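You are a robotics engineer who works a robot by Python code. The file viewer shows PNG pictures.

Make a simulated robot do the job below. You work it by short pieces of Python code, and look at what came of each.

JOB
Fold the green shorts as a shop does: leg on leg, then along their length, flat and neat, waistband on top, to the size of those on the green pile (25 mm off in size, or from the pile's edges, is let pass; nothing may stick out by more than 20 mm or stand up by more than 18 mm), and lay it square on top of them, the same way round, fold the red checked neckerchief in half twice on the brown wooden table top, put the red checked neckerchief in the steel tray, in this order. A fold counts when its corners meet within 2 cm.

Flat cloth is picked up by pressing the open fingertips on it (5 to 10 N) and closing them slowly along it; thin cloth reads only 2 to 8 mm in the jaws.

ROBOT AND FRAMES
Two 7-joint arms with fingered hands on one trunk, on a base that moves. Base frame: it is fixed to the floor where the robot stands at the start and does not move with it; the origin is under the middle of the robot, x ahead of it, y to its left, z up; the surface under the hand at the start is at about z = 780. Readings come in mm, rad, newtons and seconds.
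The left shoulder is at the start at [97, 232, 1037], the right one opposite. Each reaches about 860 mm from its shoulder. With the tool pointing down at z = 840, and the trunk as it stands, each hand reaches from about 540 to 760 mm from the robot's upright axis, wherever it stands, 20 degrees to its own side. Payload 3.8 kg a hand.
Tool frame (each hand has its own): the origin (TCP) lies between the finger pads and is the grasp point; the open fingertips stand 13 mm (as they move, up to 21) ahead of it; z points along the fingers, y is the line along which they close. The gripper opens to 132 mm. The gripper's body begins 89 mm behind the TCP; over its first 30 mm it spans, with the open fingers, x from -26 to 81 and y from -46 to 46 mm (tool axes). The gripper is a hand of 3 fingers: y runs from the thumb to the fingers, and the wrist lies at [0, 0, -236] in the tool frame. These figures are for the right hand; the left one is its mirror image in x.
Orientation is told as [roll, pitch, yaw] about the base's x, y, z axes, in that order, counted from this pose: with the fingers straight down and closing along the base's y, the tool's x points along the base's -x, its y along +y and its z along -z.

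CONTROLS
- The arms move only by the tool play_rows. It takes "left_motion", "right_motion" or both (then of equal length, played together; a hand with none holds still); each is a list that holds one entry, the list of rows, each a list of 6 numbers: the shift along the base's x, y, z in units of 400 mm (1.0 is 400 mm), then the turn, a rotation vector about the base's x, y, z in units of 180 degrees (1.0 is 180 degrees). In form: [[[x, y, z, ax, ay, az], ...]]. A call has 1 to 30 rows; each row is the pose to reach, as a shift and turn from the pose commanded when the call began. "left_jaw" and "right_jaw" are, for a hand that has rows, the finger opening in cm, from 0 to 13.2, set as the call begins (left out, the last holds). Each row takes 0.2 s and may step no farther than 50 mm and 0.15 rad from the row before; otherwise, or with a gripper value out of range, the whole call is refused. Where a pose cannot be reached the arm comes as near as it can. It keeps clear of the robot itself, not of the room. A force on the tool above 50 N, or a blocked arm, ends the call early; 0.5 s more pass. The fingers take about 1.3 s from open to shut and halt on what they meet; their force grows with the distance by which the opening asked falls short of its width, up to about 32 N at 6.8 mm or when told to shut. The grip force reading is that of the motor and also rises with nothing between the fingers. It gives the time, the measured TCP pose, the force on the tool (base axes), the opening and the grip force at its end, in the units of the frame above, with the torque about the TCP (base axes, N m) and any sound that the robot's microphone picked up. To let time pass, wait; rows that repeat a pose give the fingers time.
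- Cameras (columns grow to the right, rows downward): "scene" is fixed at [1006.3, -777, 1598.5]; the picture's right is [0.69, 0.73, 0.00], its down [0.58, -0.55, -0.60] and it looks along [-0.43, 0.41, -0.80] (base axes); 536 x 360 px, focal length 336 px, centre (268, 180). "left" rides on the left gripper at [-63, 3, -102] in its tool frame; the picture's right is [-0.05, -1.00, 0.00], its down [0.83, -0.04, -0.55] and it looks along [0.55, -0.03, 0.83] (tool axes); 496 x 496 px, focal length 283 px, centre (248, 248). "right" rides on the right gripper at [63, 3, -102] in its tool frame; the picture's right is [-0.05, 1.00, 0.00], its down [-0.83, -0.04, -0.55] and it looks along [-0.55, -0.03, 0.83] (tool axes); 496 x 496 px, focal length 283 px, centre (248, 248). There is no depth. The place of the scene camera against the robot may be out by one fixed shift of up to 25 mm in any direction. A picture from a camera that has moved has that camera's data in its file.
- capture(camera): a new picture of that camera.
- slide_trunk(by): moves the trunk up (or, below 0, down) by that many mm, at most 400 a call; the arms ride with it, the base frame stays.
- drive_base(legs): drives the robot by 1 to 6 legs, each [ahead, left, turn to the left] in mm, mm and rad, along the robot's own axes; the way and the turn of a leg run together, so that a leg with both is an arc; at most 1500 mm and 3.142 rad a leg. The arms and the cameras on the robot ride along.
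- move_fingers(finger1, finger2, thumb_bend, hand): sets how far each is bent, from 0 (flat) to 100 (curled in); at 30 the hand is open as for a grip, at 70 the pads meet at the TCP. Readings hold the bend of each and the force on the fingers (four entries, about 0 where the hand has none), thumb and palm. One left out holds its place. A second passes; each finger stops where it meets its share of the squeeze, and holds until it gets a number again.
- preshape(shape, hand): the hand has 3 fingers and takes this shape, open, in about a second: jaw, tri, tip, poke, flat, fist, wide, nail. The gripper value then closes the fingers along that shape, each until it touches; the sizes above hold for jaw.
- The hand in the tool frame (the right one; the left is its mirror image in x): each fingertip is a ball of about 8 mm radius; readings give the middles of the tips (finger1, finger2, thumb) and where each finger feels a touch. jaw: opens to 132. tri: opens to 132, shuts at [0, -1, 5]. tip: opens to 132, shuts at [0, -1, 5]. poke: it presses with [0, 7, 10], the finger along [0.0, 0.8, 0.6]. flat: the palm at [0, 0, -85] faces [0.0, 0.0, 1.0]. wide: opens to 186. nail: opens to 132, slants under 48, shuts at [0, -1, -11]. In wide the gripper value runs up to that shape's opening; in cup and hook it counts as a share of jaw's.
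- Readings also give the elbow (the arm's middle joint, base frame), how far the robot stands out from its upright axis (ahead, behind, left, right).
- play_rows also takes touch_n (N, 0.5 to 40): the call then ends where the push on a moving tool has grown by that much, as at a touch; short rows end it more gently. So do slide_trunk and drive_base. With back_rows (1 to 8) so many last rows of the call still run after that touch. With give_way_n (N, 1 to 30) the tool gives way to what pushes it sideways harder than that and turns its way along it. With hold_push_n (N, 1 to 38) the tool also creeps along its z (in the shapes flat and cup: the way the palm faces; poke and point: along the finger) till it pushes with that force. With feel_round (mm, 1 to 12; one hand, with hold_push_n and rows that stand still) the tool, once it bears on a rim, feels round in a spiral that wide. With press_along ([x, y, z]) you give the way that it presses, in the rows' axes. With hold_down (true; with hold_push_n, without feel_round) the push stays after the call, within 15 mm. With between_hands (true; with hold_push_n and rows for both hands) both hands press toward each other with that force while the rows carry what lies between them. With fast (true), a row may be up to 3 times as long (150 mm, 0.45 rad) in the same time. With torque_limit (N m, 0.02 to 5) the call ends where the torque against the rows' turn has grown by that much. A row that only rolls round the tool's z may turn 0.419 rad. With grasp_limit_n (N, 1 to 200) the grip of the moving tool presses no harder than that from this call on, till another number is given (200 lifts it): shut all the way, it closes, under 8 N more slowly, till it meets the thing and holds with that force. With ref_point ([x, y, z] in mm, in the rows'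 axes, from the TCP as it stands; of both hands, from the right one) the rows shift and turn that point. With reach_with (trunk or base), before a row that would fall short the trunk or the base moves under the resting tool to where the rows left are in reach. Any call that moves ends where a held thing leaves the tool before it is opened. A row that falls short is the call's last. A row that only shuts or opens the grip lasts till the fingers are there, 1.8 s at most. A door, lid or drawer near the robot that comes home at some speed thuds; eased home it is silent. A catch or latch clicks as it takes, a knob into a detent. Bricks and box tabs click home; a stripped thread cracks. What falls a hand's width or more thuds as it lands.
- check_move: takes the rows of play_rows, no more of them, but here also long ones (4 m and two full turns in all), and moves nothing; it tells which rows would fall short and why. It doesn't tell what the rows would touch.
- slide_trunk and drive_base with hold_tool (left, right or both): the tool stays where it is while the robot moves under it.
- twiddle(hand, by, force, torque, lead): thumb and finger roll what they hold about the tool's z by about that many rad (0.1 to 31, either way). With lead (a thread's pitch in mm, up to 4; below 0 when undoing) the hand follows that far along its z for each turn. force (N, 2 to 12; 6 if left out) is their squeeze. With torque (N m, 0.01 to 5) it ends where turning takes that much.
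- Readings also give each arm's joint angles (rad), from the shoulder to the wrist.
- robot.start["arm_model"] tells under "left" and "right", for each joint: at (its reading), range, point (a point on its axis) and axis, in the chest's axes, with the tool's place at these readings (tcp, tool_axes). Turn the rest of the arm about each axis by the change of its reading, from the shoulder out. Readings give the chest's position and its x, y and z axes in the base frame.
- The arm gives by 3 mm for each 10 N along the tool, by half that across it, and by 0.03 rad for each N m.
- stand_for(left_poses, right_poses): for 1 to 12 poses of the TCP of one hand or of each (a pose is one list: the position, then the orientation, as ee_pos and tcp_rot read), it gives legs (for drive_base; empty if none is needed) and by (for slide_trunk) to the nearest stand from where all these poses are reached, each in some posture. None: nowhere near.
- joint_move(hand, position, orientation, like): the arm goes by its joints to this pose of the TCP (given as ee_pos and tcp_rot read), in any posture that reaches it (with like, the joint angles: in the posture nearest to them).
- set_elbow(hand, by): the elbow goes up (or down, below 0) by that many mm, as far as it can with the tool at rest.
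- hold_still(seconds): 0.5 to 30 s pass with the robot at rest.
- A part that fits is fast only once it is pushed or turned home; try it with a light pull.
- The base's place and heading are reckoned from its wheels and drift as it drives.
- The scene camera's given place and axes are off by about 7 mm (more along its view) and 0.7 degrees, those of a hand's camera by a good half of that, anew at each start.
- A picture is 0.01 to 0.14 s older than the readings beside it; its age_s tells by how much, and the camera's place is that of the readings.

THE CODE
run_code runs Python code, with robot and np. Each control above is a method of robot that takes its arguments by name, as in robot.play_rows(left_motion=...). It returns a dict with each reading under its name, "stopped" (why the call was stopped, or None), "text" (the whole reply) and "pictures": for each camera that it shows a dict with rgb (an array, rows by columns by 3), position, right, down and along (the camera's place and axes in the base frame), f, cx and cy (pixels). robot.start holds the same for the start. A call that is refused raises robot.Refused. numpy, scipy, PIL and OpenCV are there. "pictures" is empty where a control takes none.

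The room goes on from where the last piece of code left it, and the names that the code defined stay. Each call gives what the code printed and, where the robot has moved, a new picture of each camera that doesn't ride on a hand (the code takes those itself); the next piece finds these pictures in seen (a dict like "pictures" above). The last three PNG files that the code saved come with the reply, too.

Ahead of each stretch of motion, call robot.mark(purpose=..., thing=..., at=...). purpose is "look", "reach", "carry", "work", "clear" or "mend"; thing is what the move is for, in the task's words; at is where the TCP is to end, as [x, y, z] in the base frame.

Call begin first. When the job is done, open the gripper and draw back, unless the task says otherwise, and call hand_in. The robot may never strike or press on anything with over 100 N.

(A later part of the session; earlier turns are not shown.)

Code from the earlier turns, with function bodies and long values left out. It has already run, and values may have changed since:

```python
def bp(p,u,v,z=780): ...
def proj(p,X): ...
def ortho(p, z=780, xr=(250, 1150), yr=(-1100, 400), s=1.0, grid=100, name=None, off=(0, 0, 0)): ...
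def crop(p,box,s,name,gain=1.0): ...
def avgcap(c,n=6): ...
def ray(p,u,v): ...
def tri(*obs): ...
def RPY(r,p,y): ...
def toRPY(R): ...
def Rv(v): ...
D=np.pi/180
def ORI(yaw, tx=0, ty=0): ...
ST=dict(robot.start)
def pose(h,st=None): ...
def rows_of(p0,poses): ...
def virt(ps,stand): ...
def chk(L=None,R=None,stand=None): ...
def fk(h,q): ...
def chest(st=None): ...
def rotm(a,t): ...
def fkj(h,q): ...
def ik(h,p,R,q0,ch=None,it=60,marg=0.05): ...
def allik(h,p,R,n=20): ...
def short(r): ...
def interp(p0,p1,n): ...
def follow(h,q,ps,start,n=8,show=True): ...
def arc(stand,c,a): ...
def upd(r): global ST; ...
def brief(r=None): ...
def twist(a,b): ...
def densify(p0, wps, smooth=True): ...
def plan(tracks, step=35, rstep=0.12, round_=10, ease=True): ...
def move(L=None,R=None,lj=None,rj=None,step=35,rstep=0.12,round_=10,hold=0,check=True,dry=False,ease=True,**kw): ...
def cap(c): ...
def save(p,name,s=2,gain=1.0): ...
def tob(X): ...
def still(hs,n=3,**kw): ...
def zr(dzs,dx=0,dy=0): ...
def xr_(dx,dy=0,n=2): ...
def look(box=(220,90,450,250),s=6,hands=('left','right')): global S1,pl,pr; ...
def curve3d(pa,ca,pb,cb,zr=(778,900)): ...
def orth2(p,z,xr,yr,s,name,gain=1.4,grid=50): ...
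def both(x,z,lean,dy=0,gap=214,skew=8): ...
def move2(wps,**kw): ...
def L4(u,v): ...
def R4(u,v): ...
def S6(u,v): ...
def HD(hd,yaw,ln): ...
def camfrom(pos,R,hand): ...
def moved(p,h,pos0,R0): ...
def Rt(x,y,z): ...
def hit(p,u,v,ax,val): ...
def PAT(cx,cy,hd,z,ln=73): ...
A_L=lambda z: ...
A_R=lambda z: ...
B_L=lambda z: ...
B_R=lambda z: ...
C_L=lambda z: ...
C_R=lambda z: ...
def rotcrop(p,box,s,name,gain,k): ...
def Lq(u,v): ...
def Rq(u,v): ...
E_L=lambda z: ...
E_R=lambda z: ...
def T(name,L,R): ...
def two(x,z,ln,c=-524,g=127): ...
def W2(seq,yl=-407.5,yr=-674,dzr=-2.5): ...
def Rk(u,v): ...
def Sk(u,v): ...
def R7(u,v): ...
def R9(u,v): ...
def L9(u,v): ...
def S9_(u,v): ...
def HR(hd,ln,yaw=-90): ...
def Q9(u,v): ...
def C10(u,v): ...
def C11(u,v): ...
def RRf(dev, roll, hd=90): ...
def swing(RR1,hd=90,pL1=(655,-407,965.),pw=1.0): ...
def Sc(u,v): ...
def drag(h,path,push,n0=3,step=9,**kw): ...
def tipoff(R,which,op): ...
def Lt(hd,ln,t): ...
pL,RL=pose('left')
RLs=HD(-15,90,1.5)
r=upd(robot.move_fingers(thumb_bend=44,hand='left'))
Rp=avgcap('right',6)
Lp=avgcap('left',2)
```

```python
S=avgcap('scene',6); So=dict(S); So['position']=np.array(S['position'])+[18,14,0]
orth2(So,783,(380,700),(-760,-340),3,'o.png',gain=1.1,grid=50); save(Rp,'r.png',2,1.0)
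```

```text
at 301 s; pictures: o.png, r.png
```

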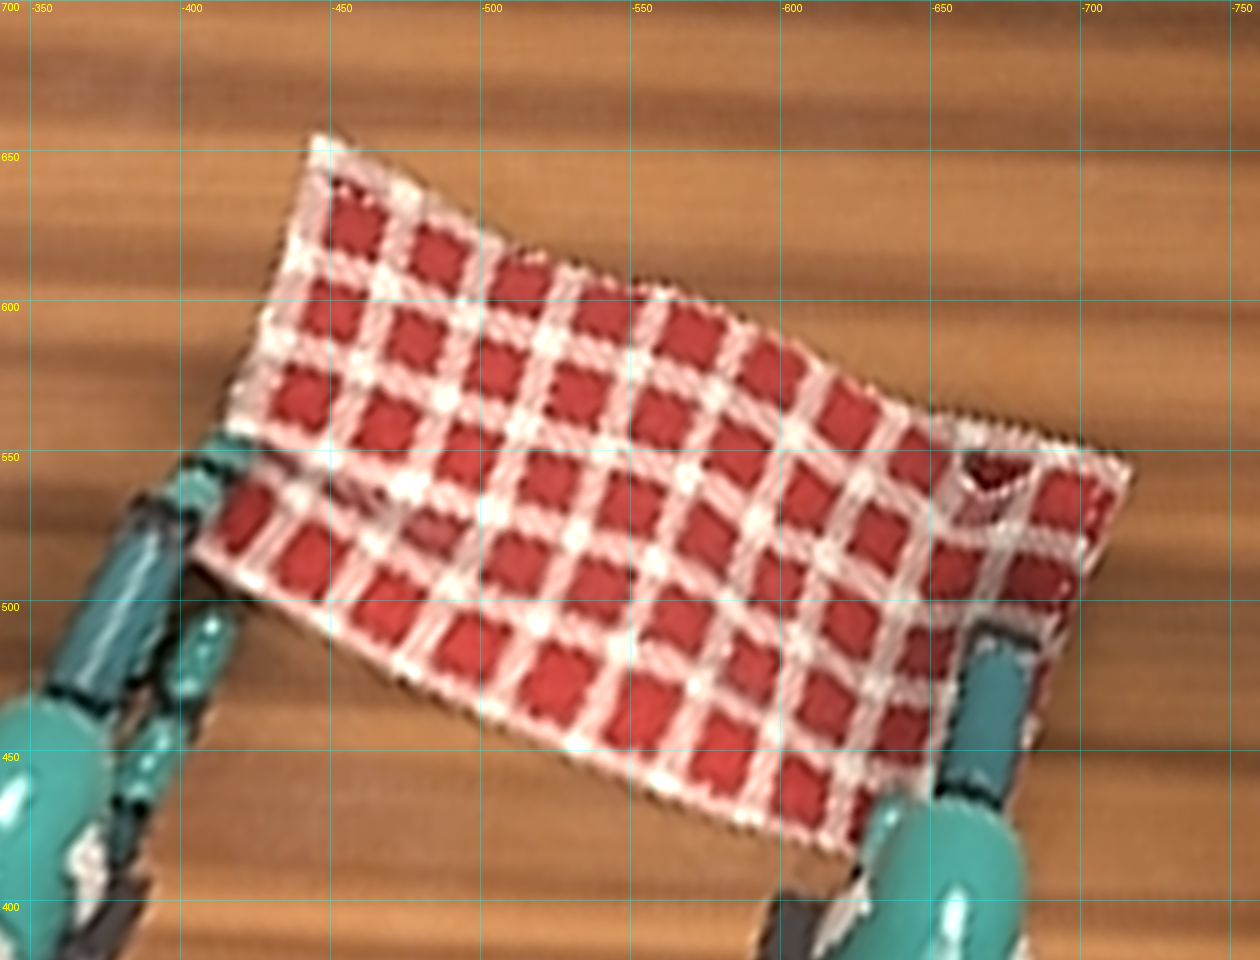

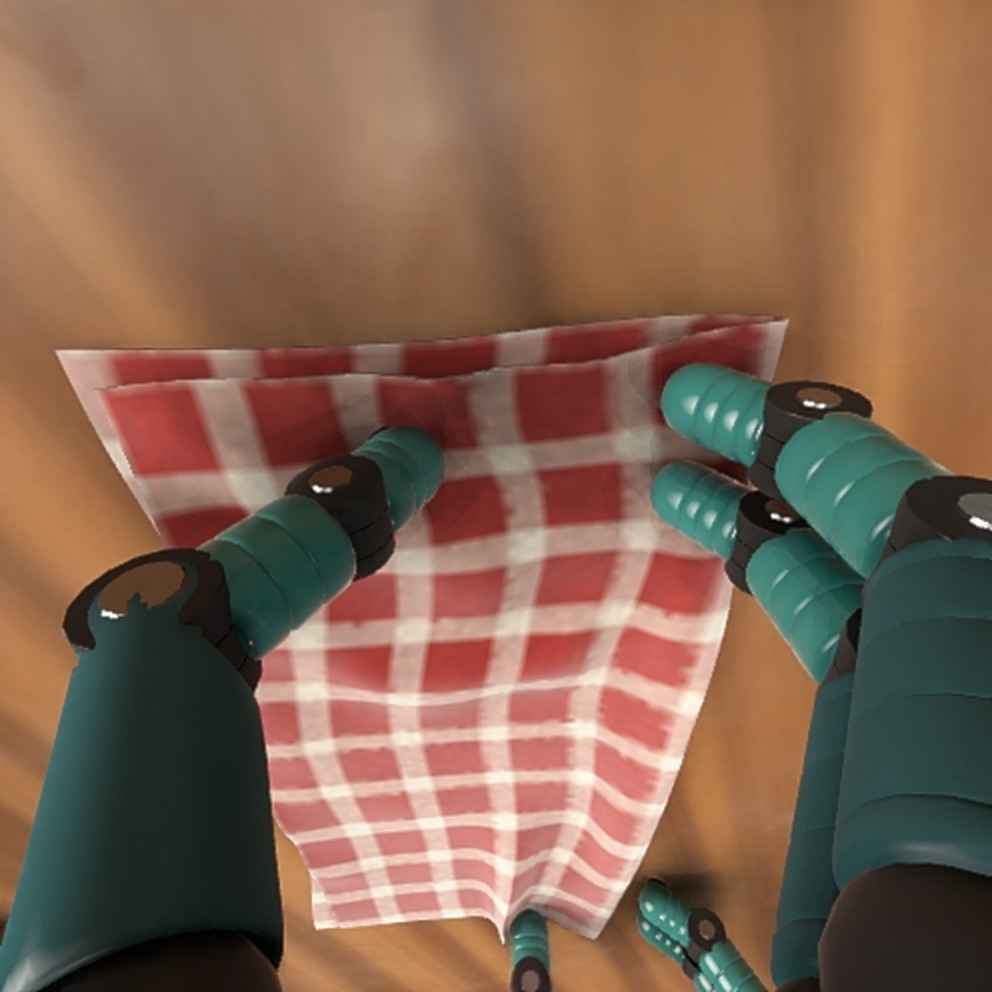

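```python
ax=np.array([np.sin(15*D),np.cos(15*D),0])*(3.0/180)  # thumb side down
d=np.array([-np.cos(15*D),np.sin(15*D),0])
rows=[list(np.array([0,0,1.2])/400)+list(ax*0.5)]+[list(np.array([0,0,2.4])/400)+list(ax)]*2
for s in (7,15,22,26,26): rows.append(list((d*s+[0,0,2.4])/400)+list(ax))
robot.mark(purpose='mend',thing='red checked neckerchief',at=[475,-391,796])
r=upd(robot.play_rows(left_motion=[rows],hold_push_n=6,press_along=[0,0,-1],hold_down=True)); brief(r); print(r['left_fingertips'],r['left_moment'])
Rp=avgcap('right',6); crop(Rp,(135,410,375,490),5,'r.png',1.0)
Lp=avgcap('left',2); save(Lp,'l.png',2,1.2)
S=avgcap('scene',6); So=dict(S); So['position']=np.array(S['position'])+[18,14,0]
orth2(So,783,(380,700),(-760,-340),3,'o.png',gain=1.1,grid=50)
```

```text
stopped: stopped in row 4 (left hand): the held thing left the tool; the commanded pose is now the measured one | t 302.2 []
left [499.8, -397.5, 794.0] [ 1.2 -0.2 75.1] F [2.1, -0.4, 3.3] open 47.5 gf 0.1 ff [0.1, 0.0, 0.1, 0.1, 0.1, 0.0] q [ 2.03  1.08 -1.42  1.72 -1.46  1.47  0.81]
right [474.1, -662.5, 793.0] [ 2.5  0.  73.1] F [1.0, -0.1, 2.4] open 49.1 gf 0.1 ff [0.0, 0.1, 0.1, 0.0, 0.1, 0.1] q [ 1.82  0.97 -1.1   1.79 -1.58  1.66  1.52]
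base [-31.0, -559.6, 0.019] chest [17.1, -554.2, 1025.4]
[[-11.6, 9.8, 6.6], [12.2, 10.3, 6.3], [0.0, -52.0, 4.3]] [0.12, 0.29, -0.01]
at 302 s; pictures: scene, r.png, l.png, o.png
```

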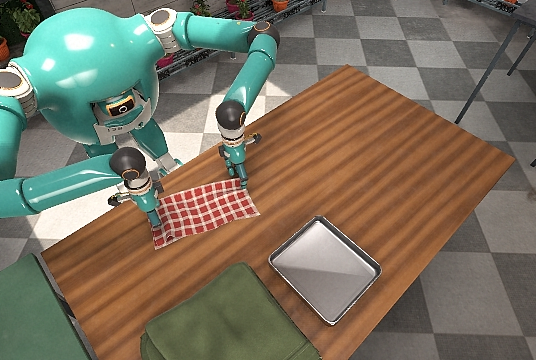

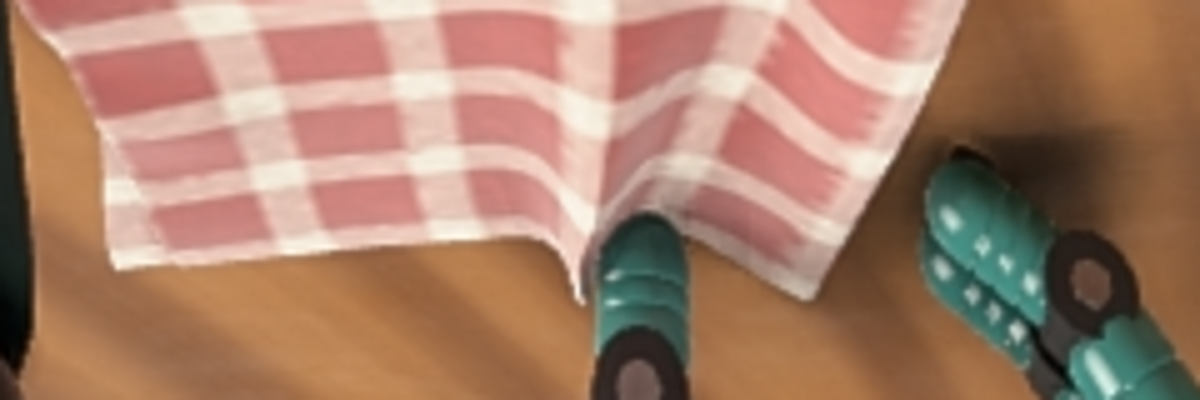

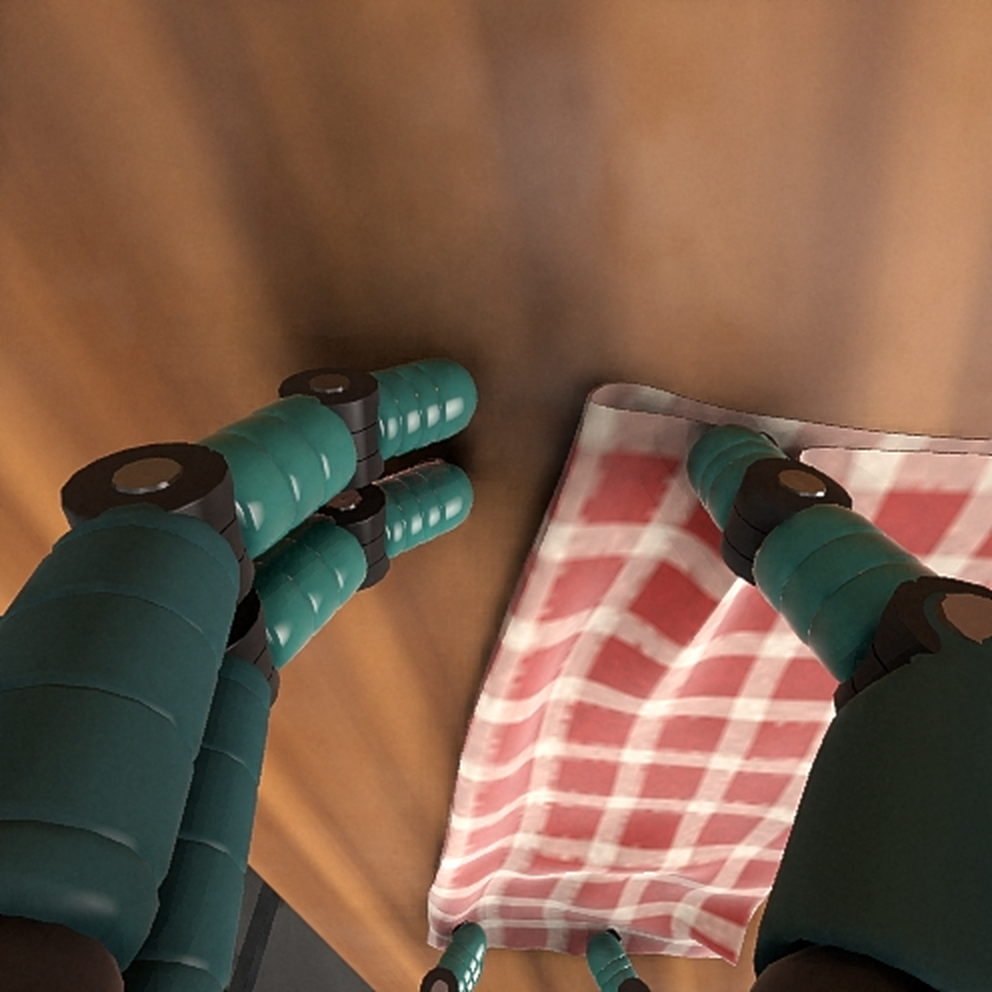

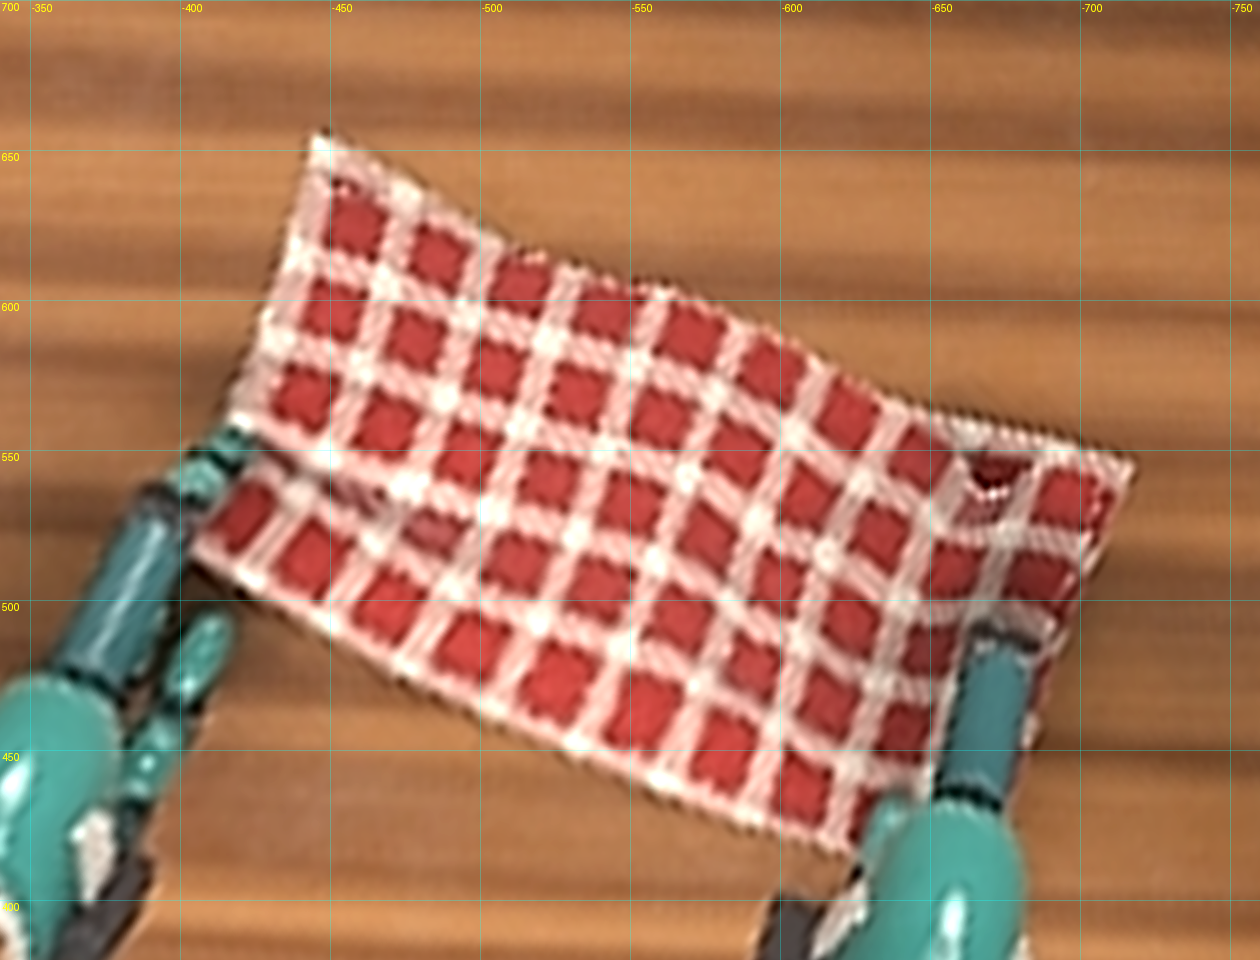

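```python
rows=[[0]*6]*4
for s in (6,13,20,26,26): rows.append(list(d*s/400)+[0,0,0])
r=upd(robot.play_rows(left_motion=[rows],right_motion=[[[0]*6]*len(rows)],hold_push_n=6,press_along=[0,0,-1],hold_down=True)); brief(r); print(r['left_fingertips'],r['left_moment'])
Rp=avgcap('right',6); crop(Rp,(135,410,375,490),5,'r.png',1.0)
Lp=avgcap('left',2); save(Lp,'l.png',2,1.2)
S=avgcap('scene',6); So=dict(S); So['position']=np.array(S['position'])+[18,14,0]
orth2(So,783,(380,700),(-760,-340),3,'o.png',gain=1.1,grid=50)
```

```text
stopped: None | t 304.2 []
left [475.7, -391.2, 793.4] [ 0.8 -0.3 75. ] F [3.5, -0.5, 5.4] open 48.2 gf 0.0 ff [0.6, 0.6, 0.1, 0.0, 0.0, 0.0] q [ 2.02  1.13 -1.42  1.83 -1.48  1.46  0.87]
right [474.6, -662.5, 792.4] [ 2.3 -0.1 73.1] F [1.1, -0.8, 7.3] open 48.4 gf 0.0 ff [0.0, 0.0, 0.1, 0.0, 0.1, 0.0] q [ 1.81  0.97 -1.1   1.79 -1.59  1.66  1.52]
base [-31.0, -559.6, 0.019] chest [16.7, -554.2, 1025.5]
[[-11.6, 9.8, 6.6], [12.2, 10.3, 6.3], [0.4, -52.6, 4.3]] [0.09, 0.26, -0.01]
at 304 s; pictures: scene, r.png, l.png, o.png
```

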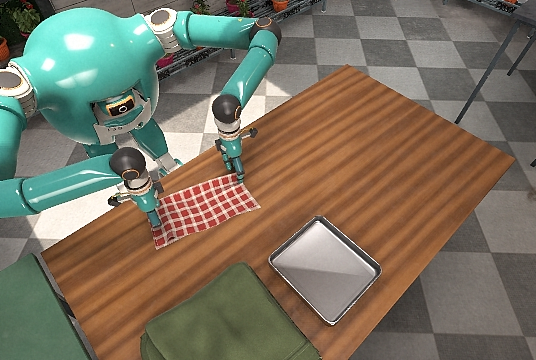

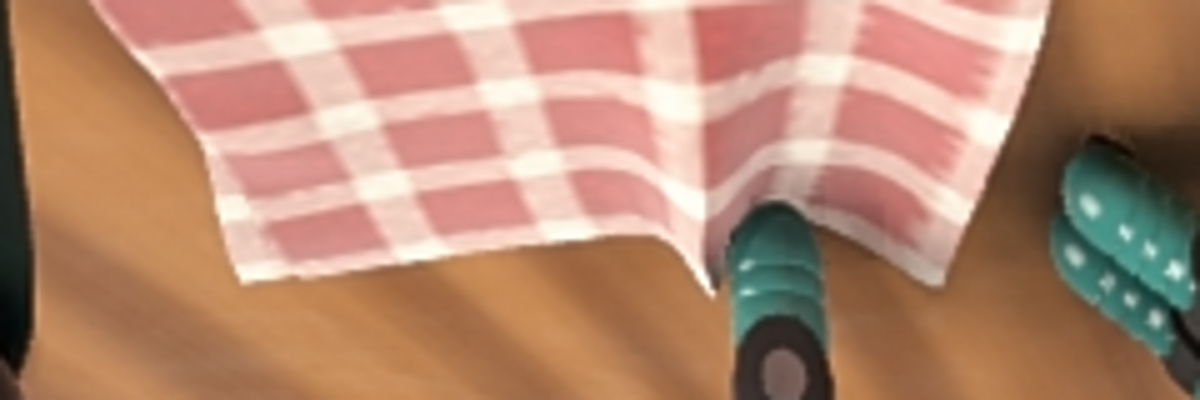

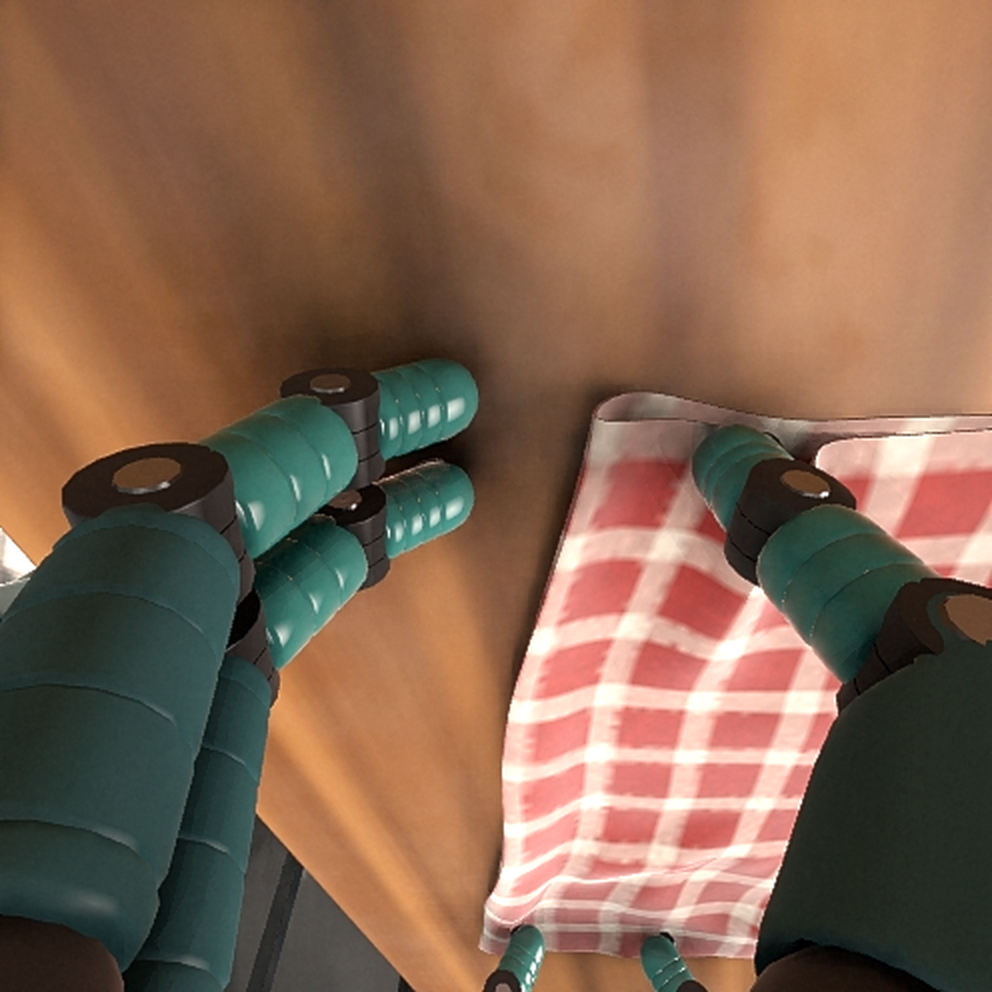

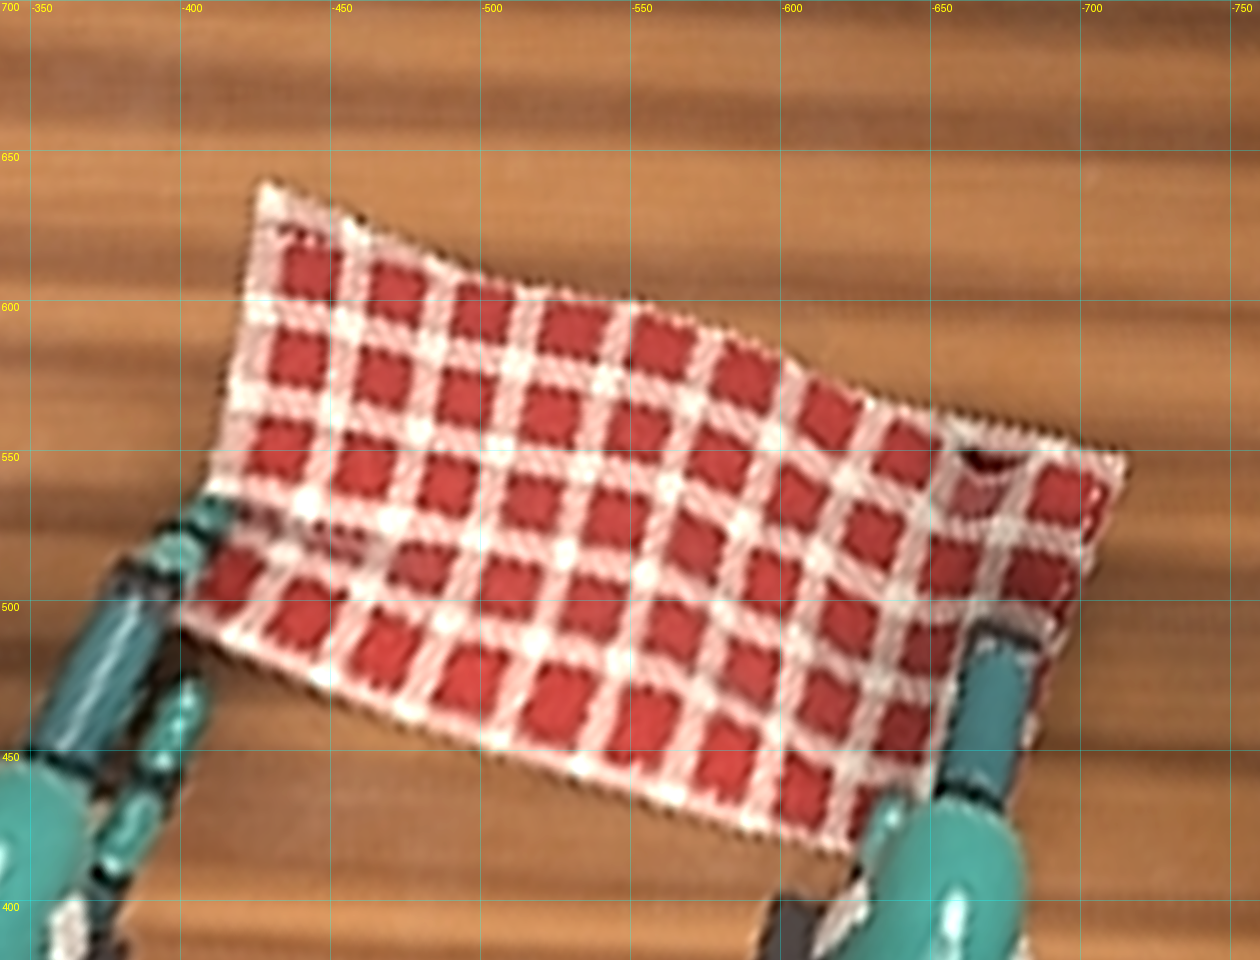

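```python
pL,RL=pose('left'); RLs=HD(-15,90,1.8)
robot.mark(purpose='mend',thing='red checked neckerchief',at=[518,-410,795])
r=move(L=[(pL+[0,0,26],RL),(np.array([510,-408,824.]),RLs)],step=20,round_=6,lj=0.3)
r=upd(robot.move_fingers(thumb_bend=69,hand='left')); print(r['left_fingertips'])
Lp=avgcap('left',2); save(Lp,'l.png',2,1.2)
orth2(Lp,786,(470,660),(-480,-370),5,'o.png',1.3,10)
Rp=avgcap('right',6); crop(Rp,(135,410,375,490),5,'r.png',1.0)
```

```text
stopped: None | t 305.9 []
left [508.5, -407.9, 822.3] [-1.2  0.2 75. ] F [2.3, -0.5, 2.4] open 21.3 gf 0.0 ff [0.0, 0.0, 0.0, 0.1, 0.1, 0.0] q [ 2.06  1.07 -1.38  1.71 -1.46  1.5   0.82]
right [474.6, -662.5, 792.5] [ 2.3  0.  73.1] F [1.0, -0.4, 5.8] open 48.4 gf 0.1 ff [0.1, 0.1, 0.0, 0.0, 0.1, 0.0] q [ 1.81  0.97 -1.1   1.79 -1.59  1.66  1.52]
base [-31.0, -559.6, 0.019] chest [16.9, -554.2, 1025.5]
[[-11.5, 10.4, 4.4], [12.2, 10.3, 6.3], [-0.6, -10.0, 4.1]]
at 307 s; pictures: scene, l.png, o.png, r.png
```

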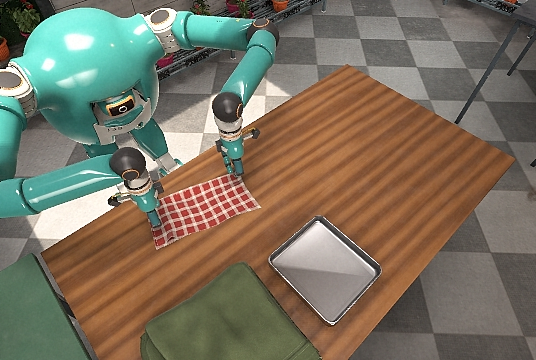

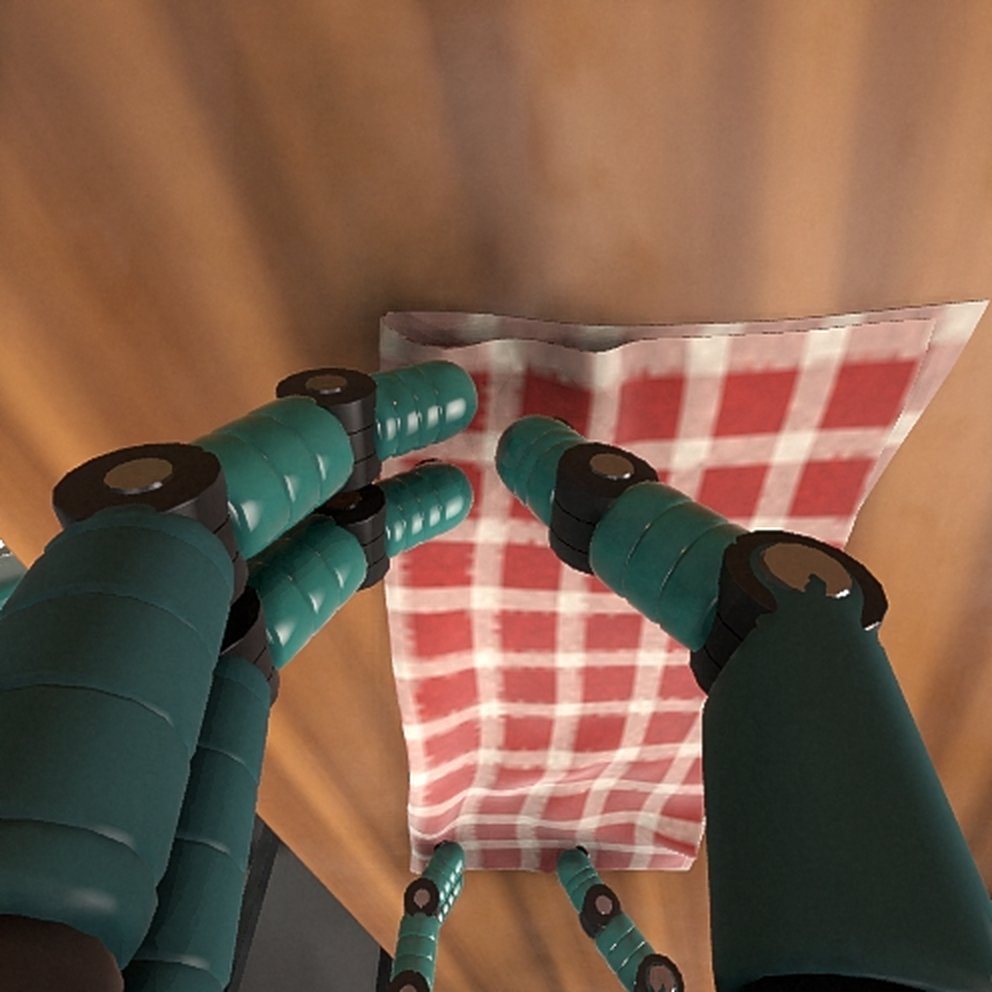

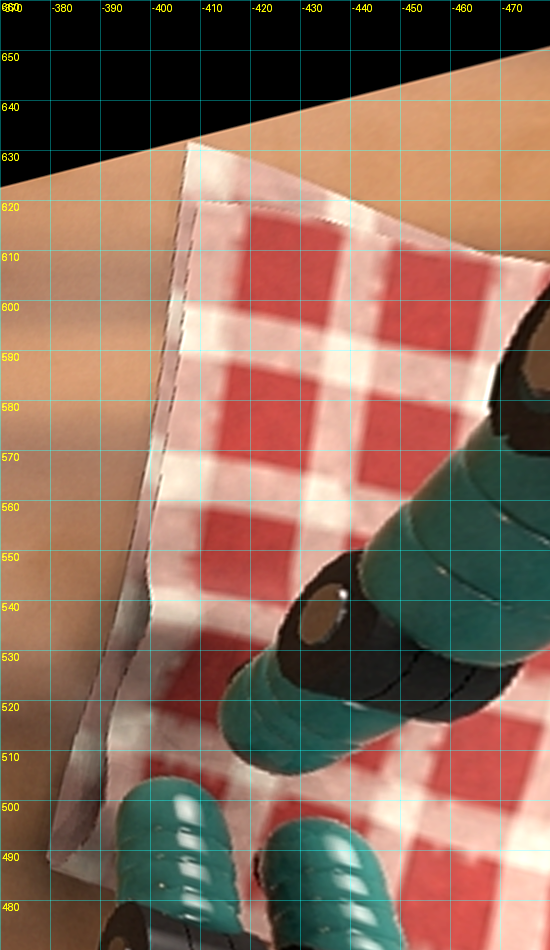

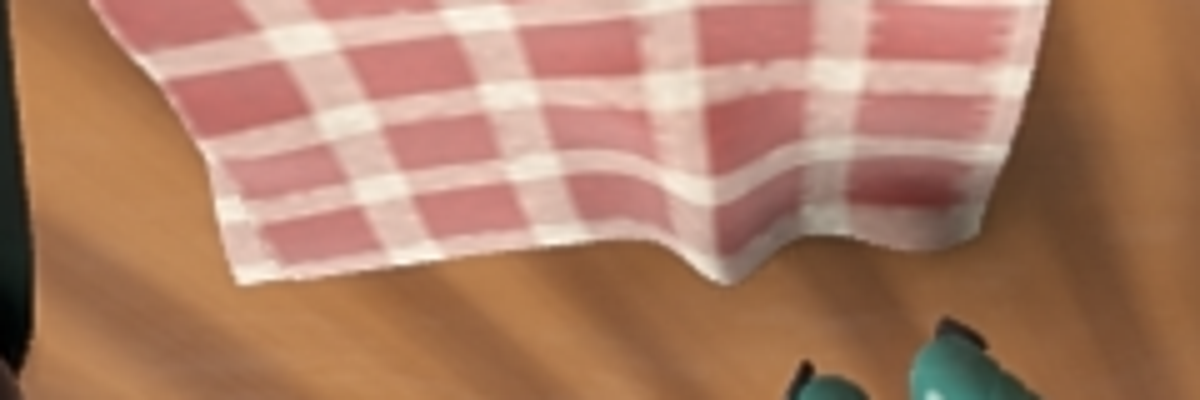

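```python
r=move(L=[(np.array([515,-409,810.]),RLs),(np.array([515.5,-409,796.]),RLs)],step=12,round_=3)
r=still(['left'],6,hold_push_n=9,press_along=[0,0,-1],hold_down=True); print(ST['left_fingertips'],ST['left_moment'])
r=upd(robot.move_fingers(thumb_bend=46,hand='left')); brief(r); print(r['left_fingertips'],r['left_bend'],r.get('left_touch'),r['left_moment'])
Rp=avgcap('right',6); crop(Rp,(135,410,375,490),5,'r.png',1.0)
Lp=avgcap('left',2); save(Lp,'l.png',2,1.2)
```

```text
stopped: None | t 308.0 []
left [515.5, -408.8, 796.3] [-1.9 -0.1 75. ] F [2.4, -0.4, 2.5] open 8.8 gf 0.1 ff [0.0, 0.1, 0.0, 0.1, 0.0, 0.1] q [ 2.02  1.05 -1.4   1.69 -1.51  1.45  0.82]
right [474.6, -662.5, 792.4] [ 2.3  0.  73.1] F [1.1, -0.4, 5.9] open 48.4 gf 0.0 ff [0.1, 0.0, 0.0, 0.0, 0.0, 0.0] q [ 1.81  0.97 -1.1   1.79 -1.59  1.66  1.52]
base [-31.0, -559.6, 0.019] chest [16.9, -554.2, 1025.5]
stopped: None | t 309.4 []
left [515.8, -409.5, 793.7] [-2.  0. 75.] F [1.3, -0.1, 10.6] open 8.6 gf 0.1 ff [0.0, 0.0, 0.0, 0.0, 0.0, 0.0] q [ 2.02  1.05 -1.4   1.69 -1.51  1.45  0.82]
right [474.4, -662.5, 792.5] [ 2.3  0.  73.1] F [1.6, -0.3, 5.1] open 48.6 gf 0.1 ff [0.1, 0.0, 0.1, 0.1, 0.1, 0.0] q [ 1.81  0.97 -1.1   1.79 -1.59  1.66  1.52]
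base [-31.0, -559.6, 0.019] chest [16.7, -554.4, 1025.5]
[[-12.4, 9.2, 6.0], [12.4, 9.3, 5.4], [-0.6, -10.0, 4.1]] [0.07, 0.47, -0.04]
stopped: None | t 310.7 []
left [515.9, -409.5, 793.0] [-2.  -0.1 75.1] F [2.2, -0.1, 7.7] open 41.8 gf 0.1 ff [0.0, 0.0, 0.1, 0.0, 0.1, 0.0] q [ 2.02  1.05 -1.4   1.69 -1.52  1.44  0.82]
right [474.4, -662.5, 792.5] [ 2.3  0.  73.1] F [1.3, -0.4, 5.4] open 48.6 gf 0.1 ff [0.0, 0.0, 0.1, 0.0, 0.2, 0.0] q [ 1.81  0.97 -1.1   1.79 -1.59  1.66  1.52]
base [-30.9, -559.6, 0.019] chest [16.8, -554.4, 1025.5]
[[-11.9, 8.9, 4.1], [11.5, 8.1, 4.1], [0.5, -47.1, 3.8]] [70.0, 70.0, 47.0] None [0.16, 0.45, 0.0]
at 311 s; pictures: scene, r.png, l.png
```

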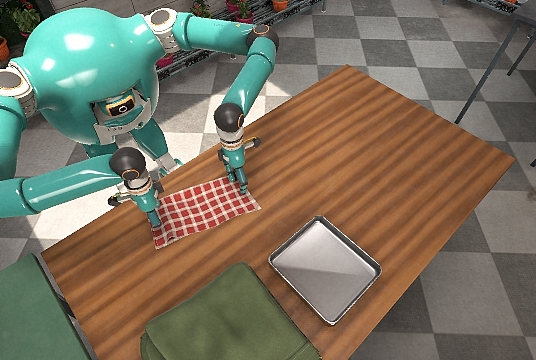

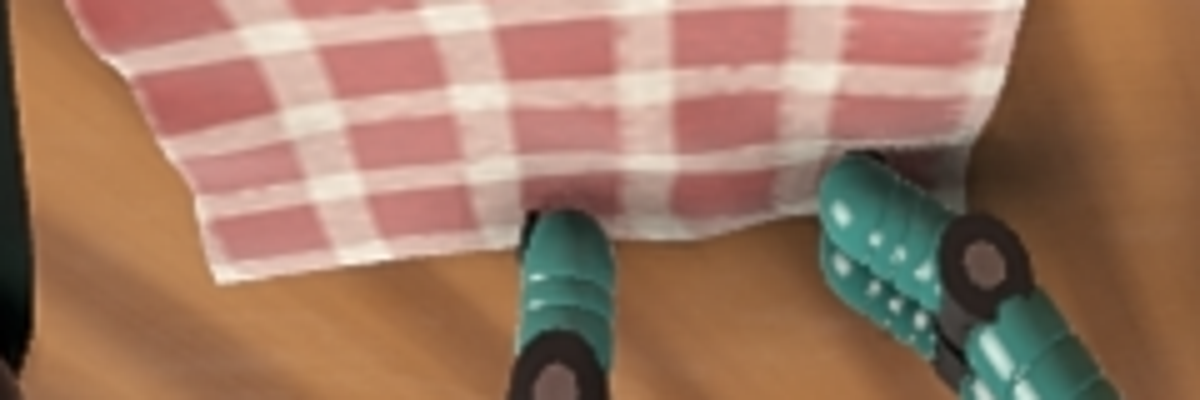

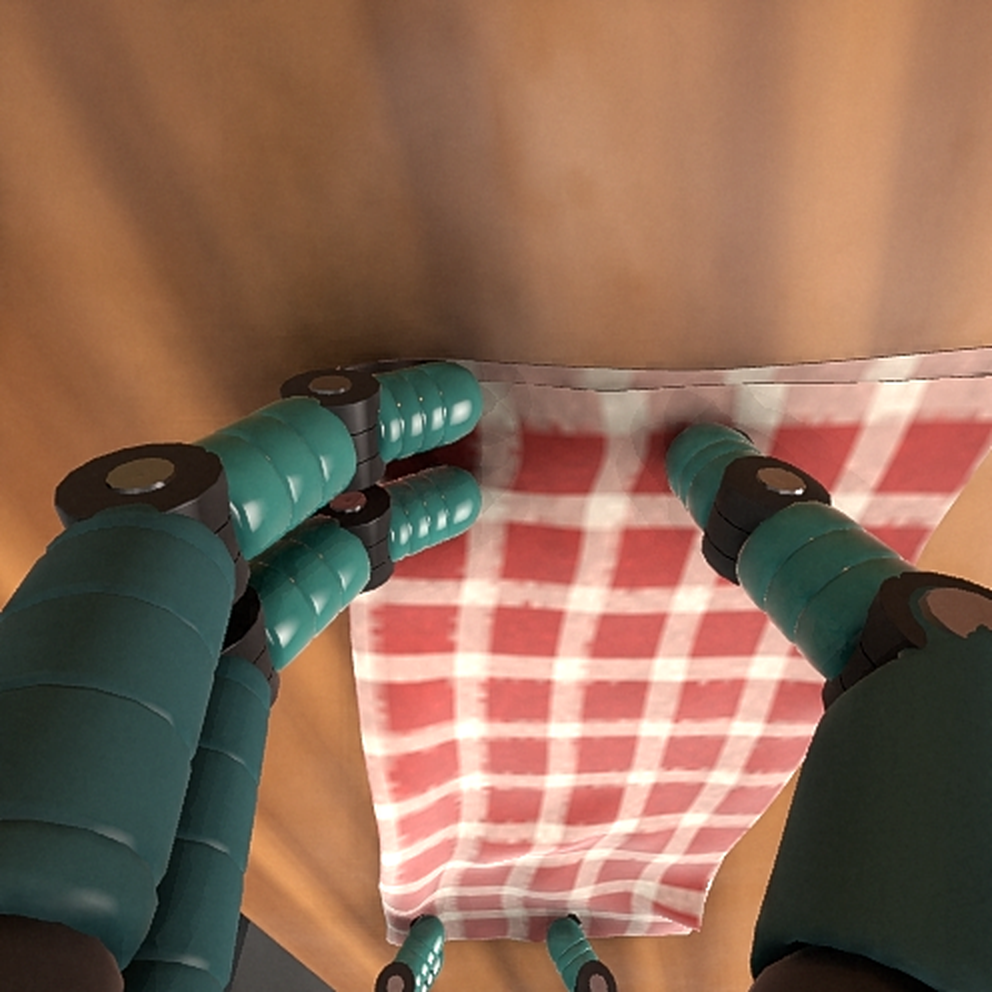

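```python
pL,RL=pose('left'); pR,RR=pose('right')
robot.mark(purpose='reach',thing='red checked neckerchief',at=[545,-440,860])
L=[(pL+[0,0,30],RL),(np.array([548,-440,868.]),HD(-22,90,0))]
R=[(pR+[0,0,30],RR),(np.array([482,-650,866.]),HD(-24,90,0))]
r=move(L=L,R=R,step=28,round_=8)
S=avgcap('scene',8); Lp=avgcap('left',4); Rp=avgcap('right',4)
So=dict(S); So['position']=np.array(S['position'])+[18,14,0]
save(Lp,'l.png',2,1.2); save(Rp,'r.png',2,1.1); orth2(So,783,(380,700),(-760,-340),3,'o.png',gain=1.1,grid=50)
```

```text
stopped: stopped in row 3 (right hand): the held thing left the tool; the commanded pose is now the measured one | t 311.7 []
left [517.9, -411.0, 810.4] [-1.9  0.  74.7] F [2.4, -0.6, 2.4] open 44.2 gf 0.1 ff [0.1, 0.0, 0.1, 0.1, 0.0, 0.1] q [ 2.04  1.05 -1.38  1.68 -1.49  1.48  0.81]
right [474.7, -661.8, 809.8] [ 2.6  0.  72.8] F [1.3, -0.2, 0.9] open 50.2 gf 0.0 ff [0.0, 0.1, 0.0, 0.0, 0.0, 0.0] q [ 1.84  0.98 -1.08  1.78 -1.56  1.69  1.53]
base [-30.9, -559.6, 0.019] chest [17.4, -554.1, 1025.5]
at 312 s; pictures: scene, l.png, r.png, o.png
```

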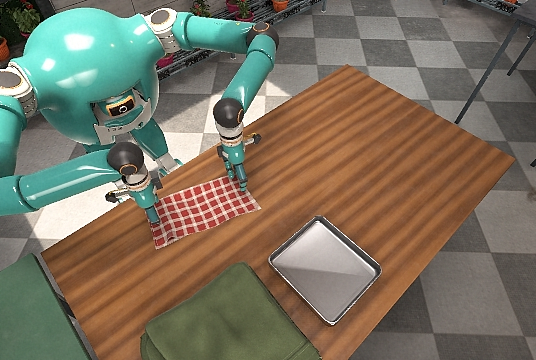

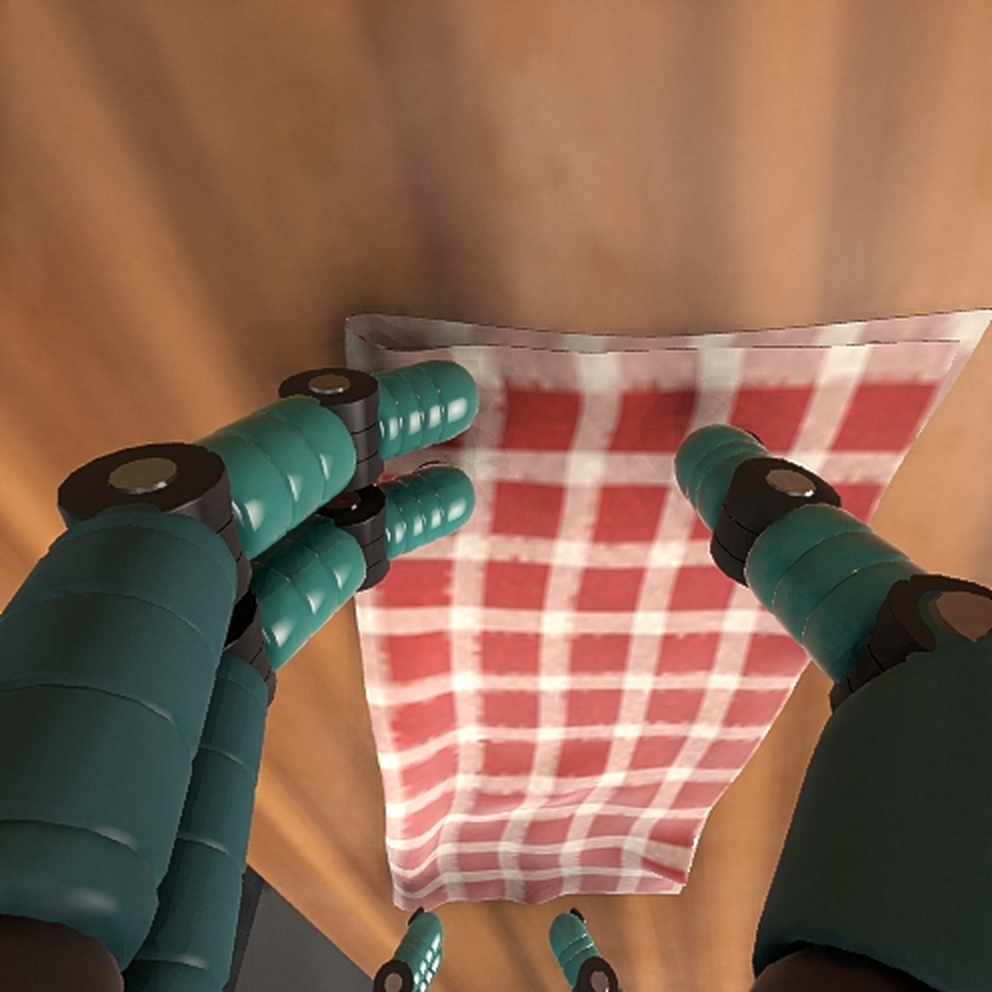

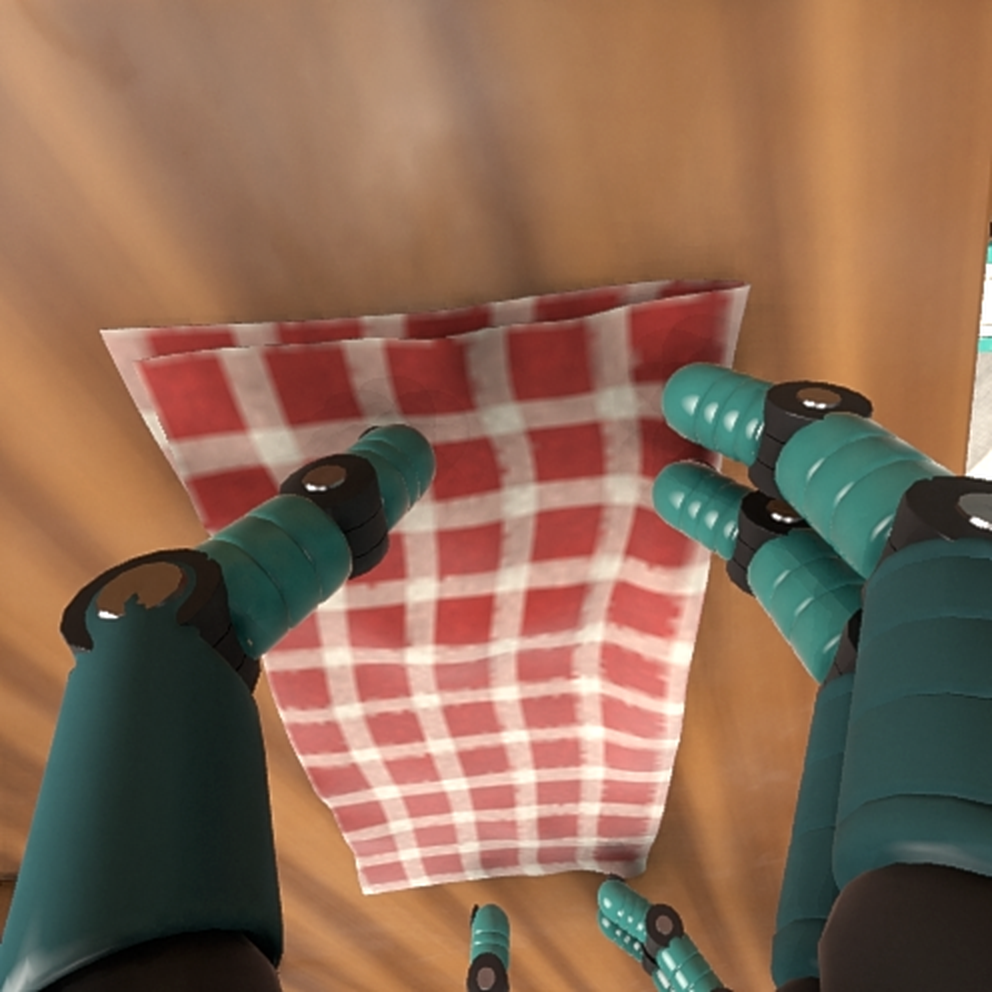

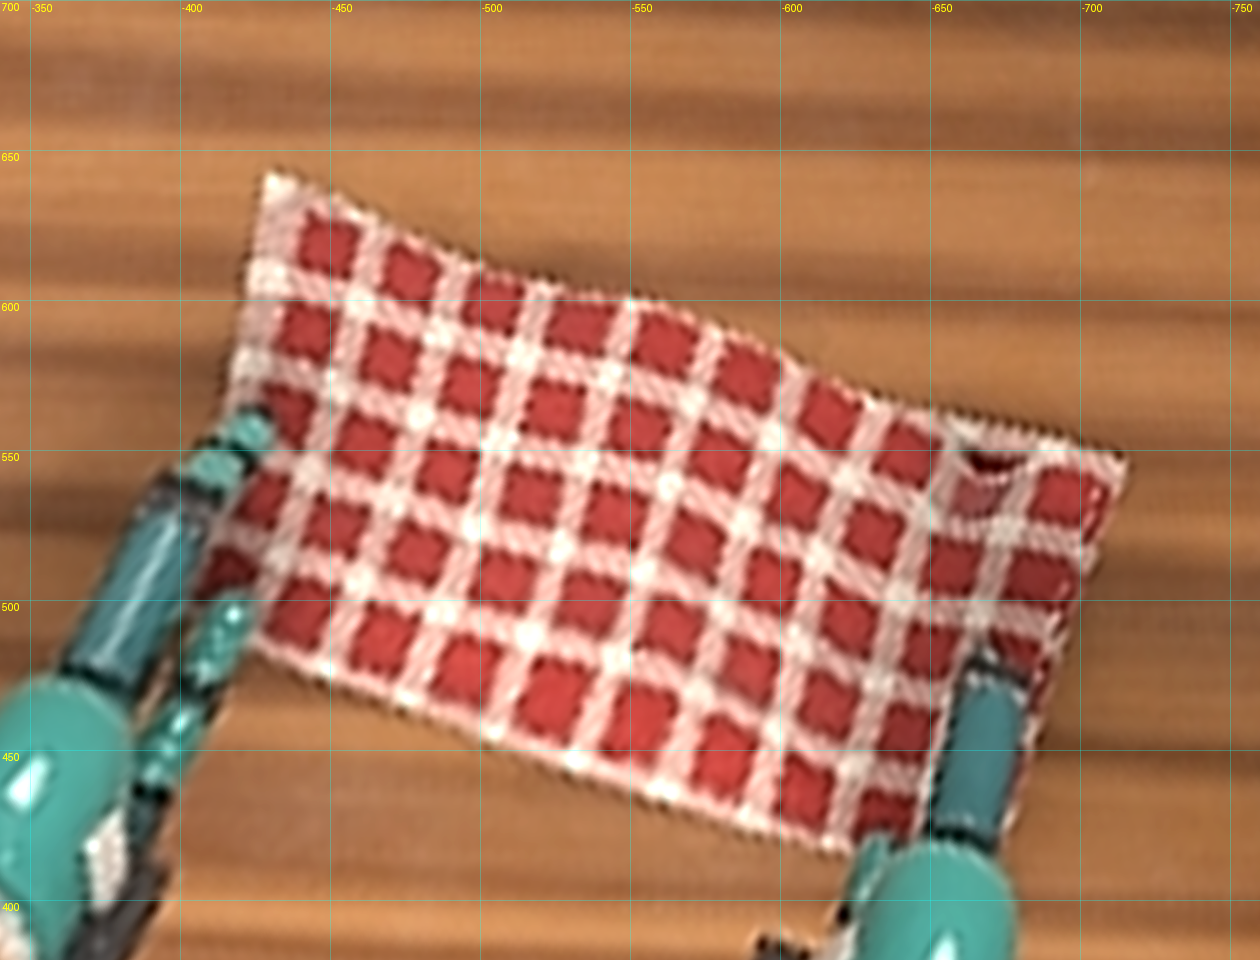

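```python
for n,(u,v) in dict(LL=(996,308),TL=(960,341),D=(347,320)).items(): print(n,np.round(bp(Lp,u/2,v/2,783.5)[:2],1))
for n,(u,v) in dict(LR=(100,330),TR=(138,361),D=(750,285)).items(): print(n,np.round(bp(Rp,u/2,v/2,781)[:2],1),np.round(bp(Rp,u/2,v/2,785)[:2],1))
orth2(Lp,784,(400,660),(-730,-370),3,'l.png',1.1,50); orth2(Rp,782,(400,660),(-730,-370),3,'r.png',1.1,50)
Lb=Lp;Rb=Rp
crop(Lp,(185,370,375,460),6,'c.png',1.1)
```

```text
LL [ 637.1 -410.3]
TL [ 630.6 -416.8]
D [ 491.  -379.6]
LR [ 549.9 -714. ] [ 547.  -714.2]
TR [ 546.9 -705.1] [ 544.2 -705.6]
D [ 409. -671.] [ 410.5 -672.5]
at 312 s; pictures: l.png, r.png, c.png
```

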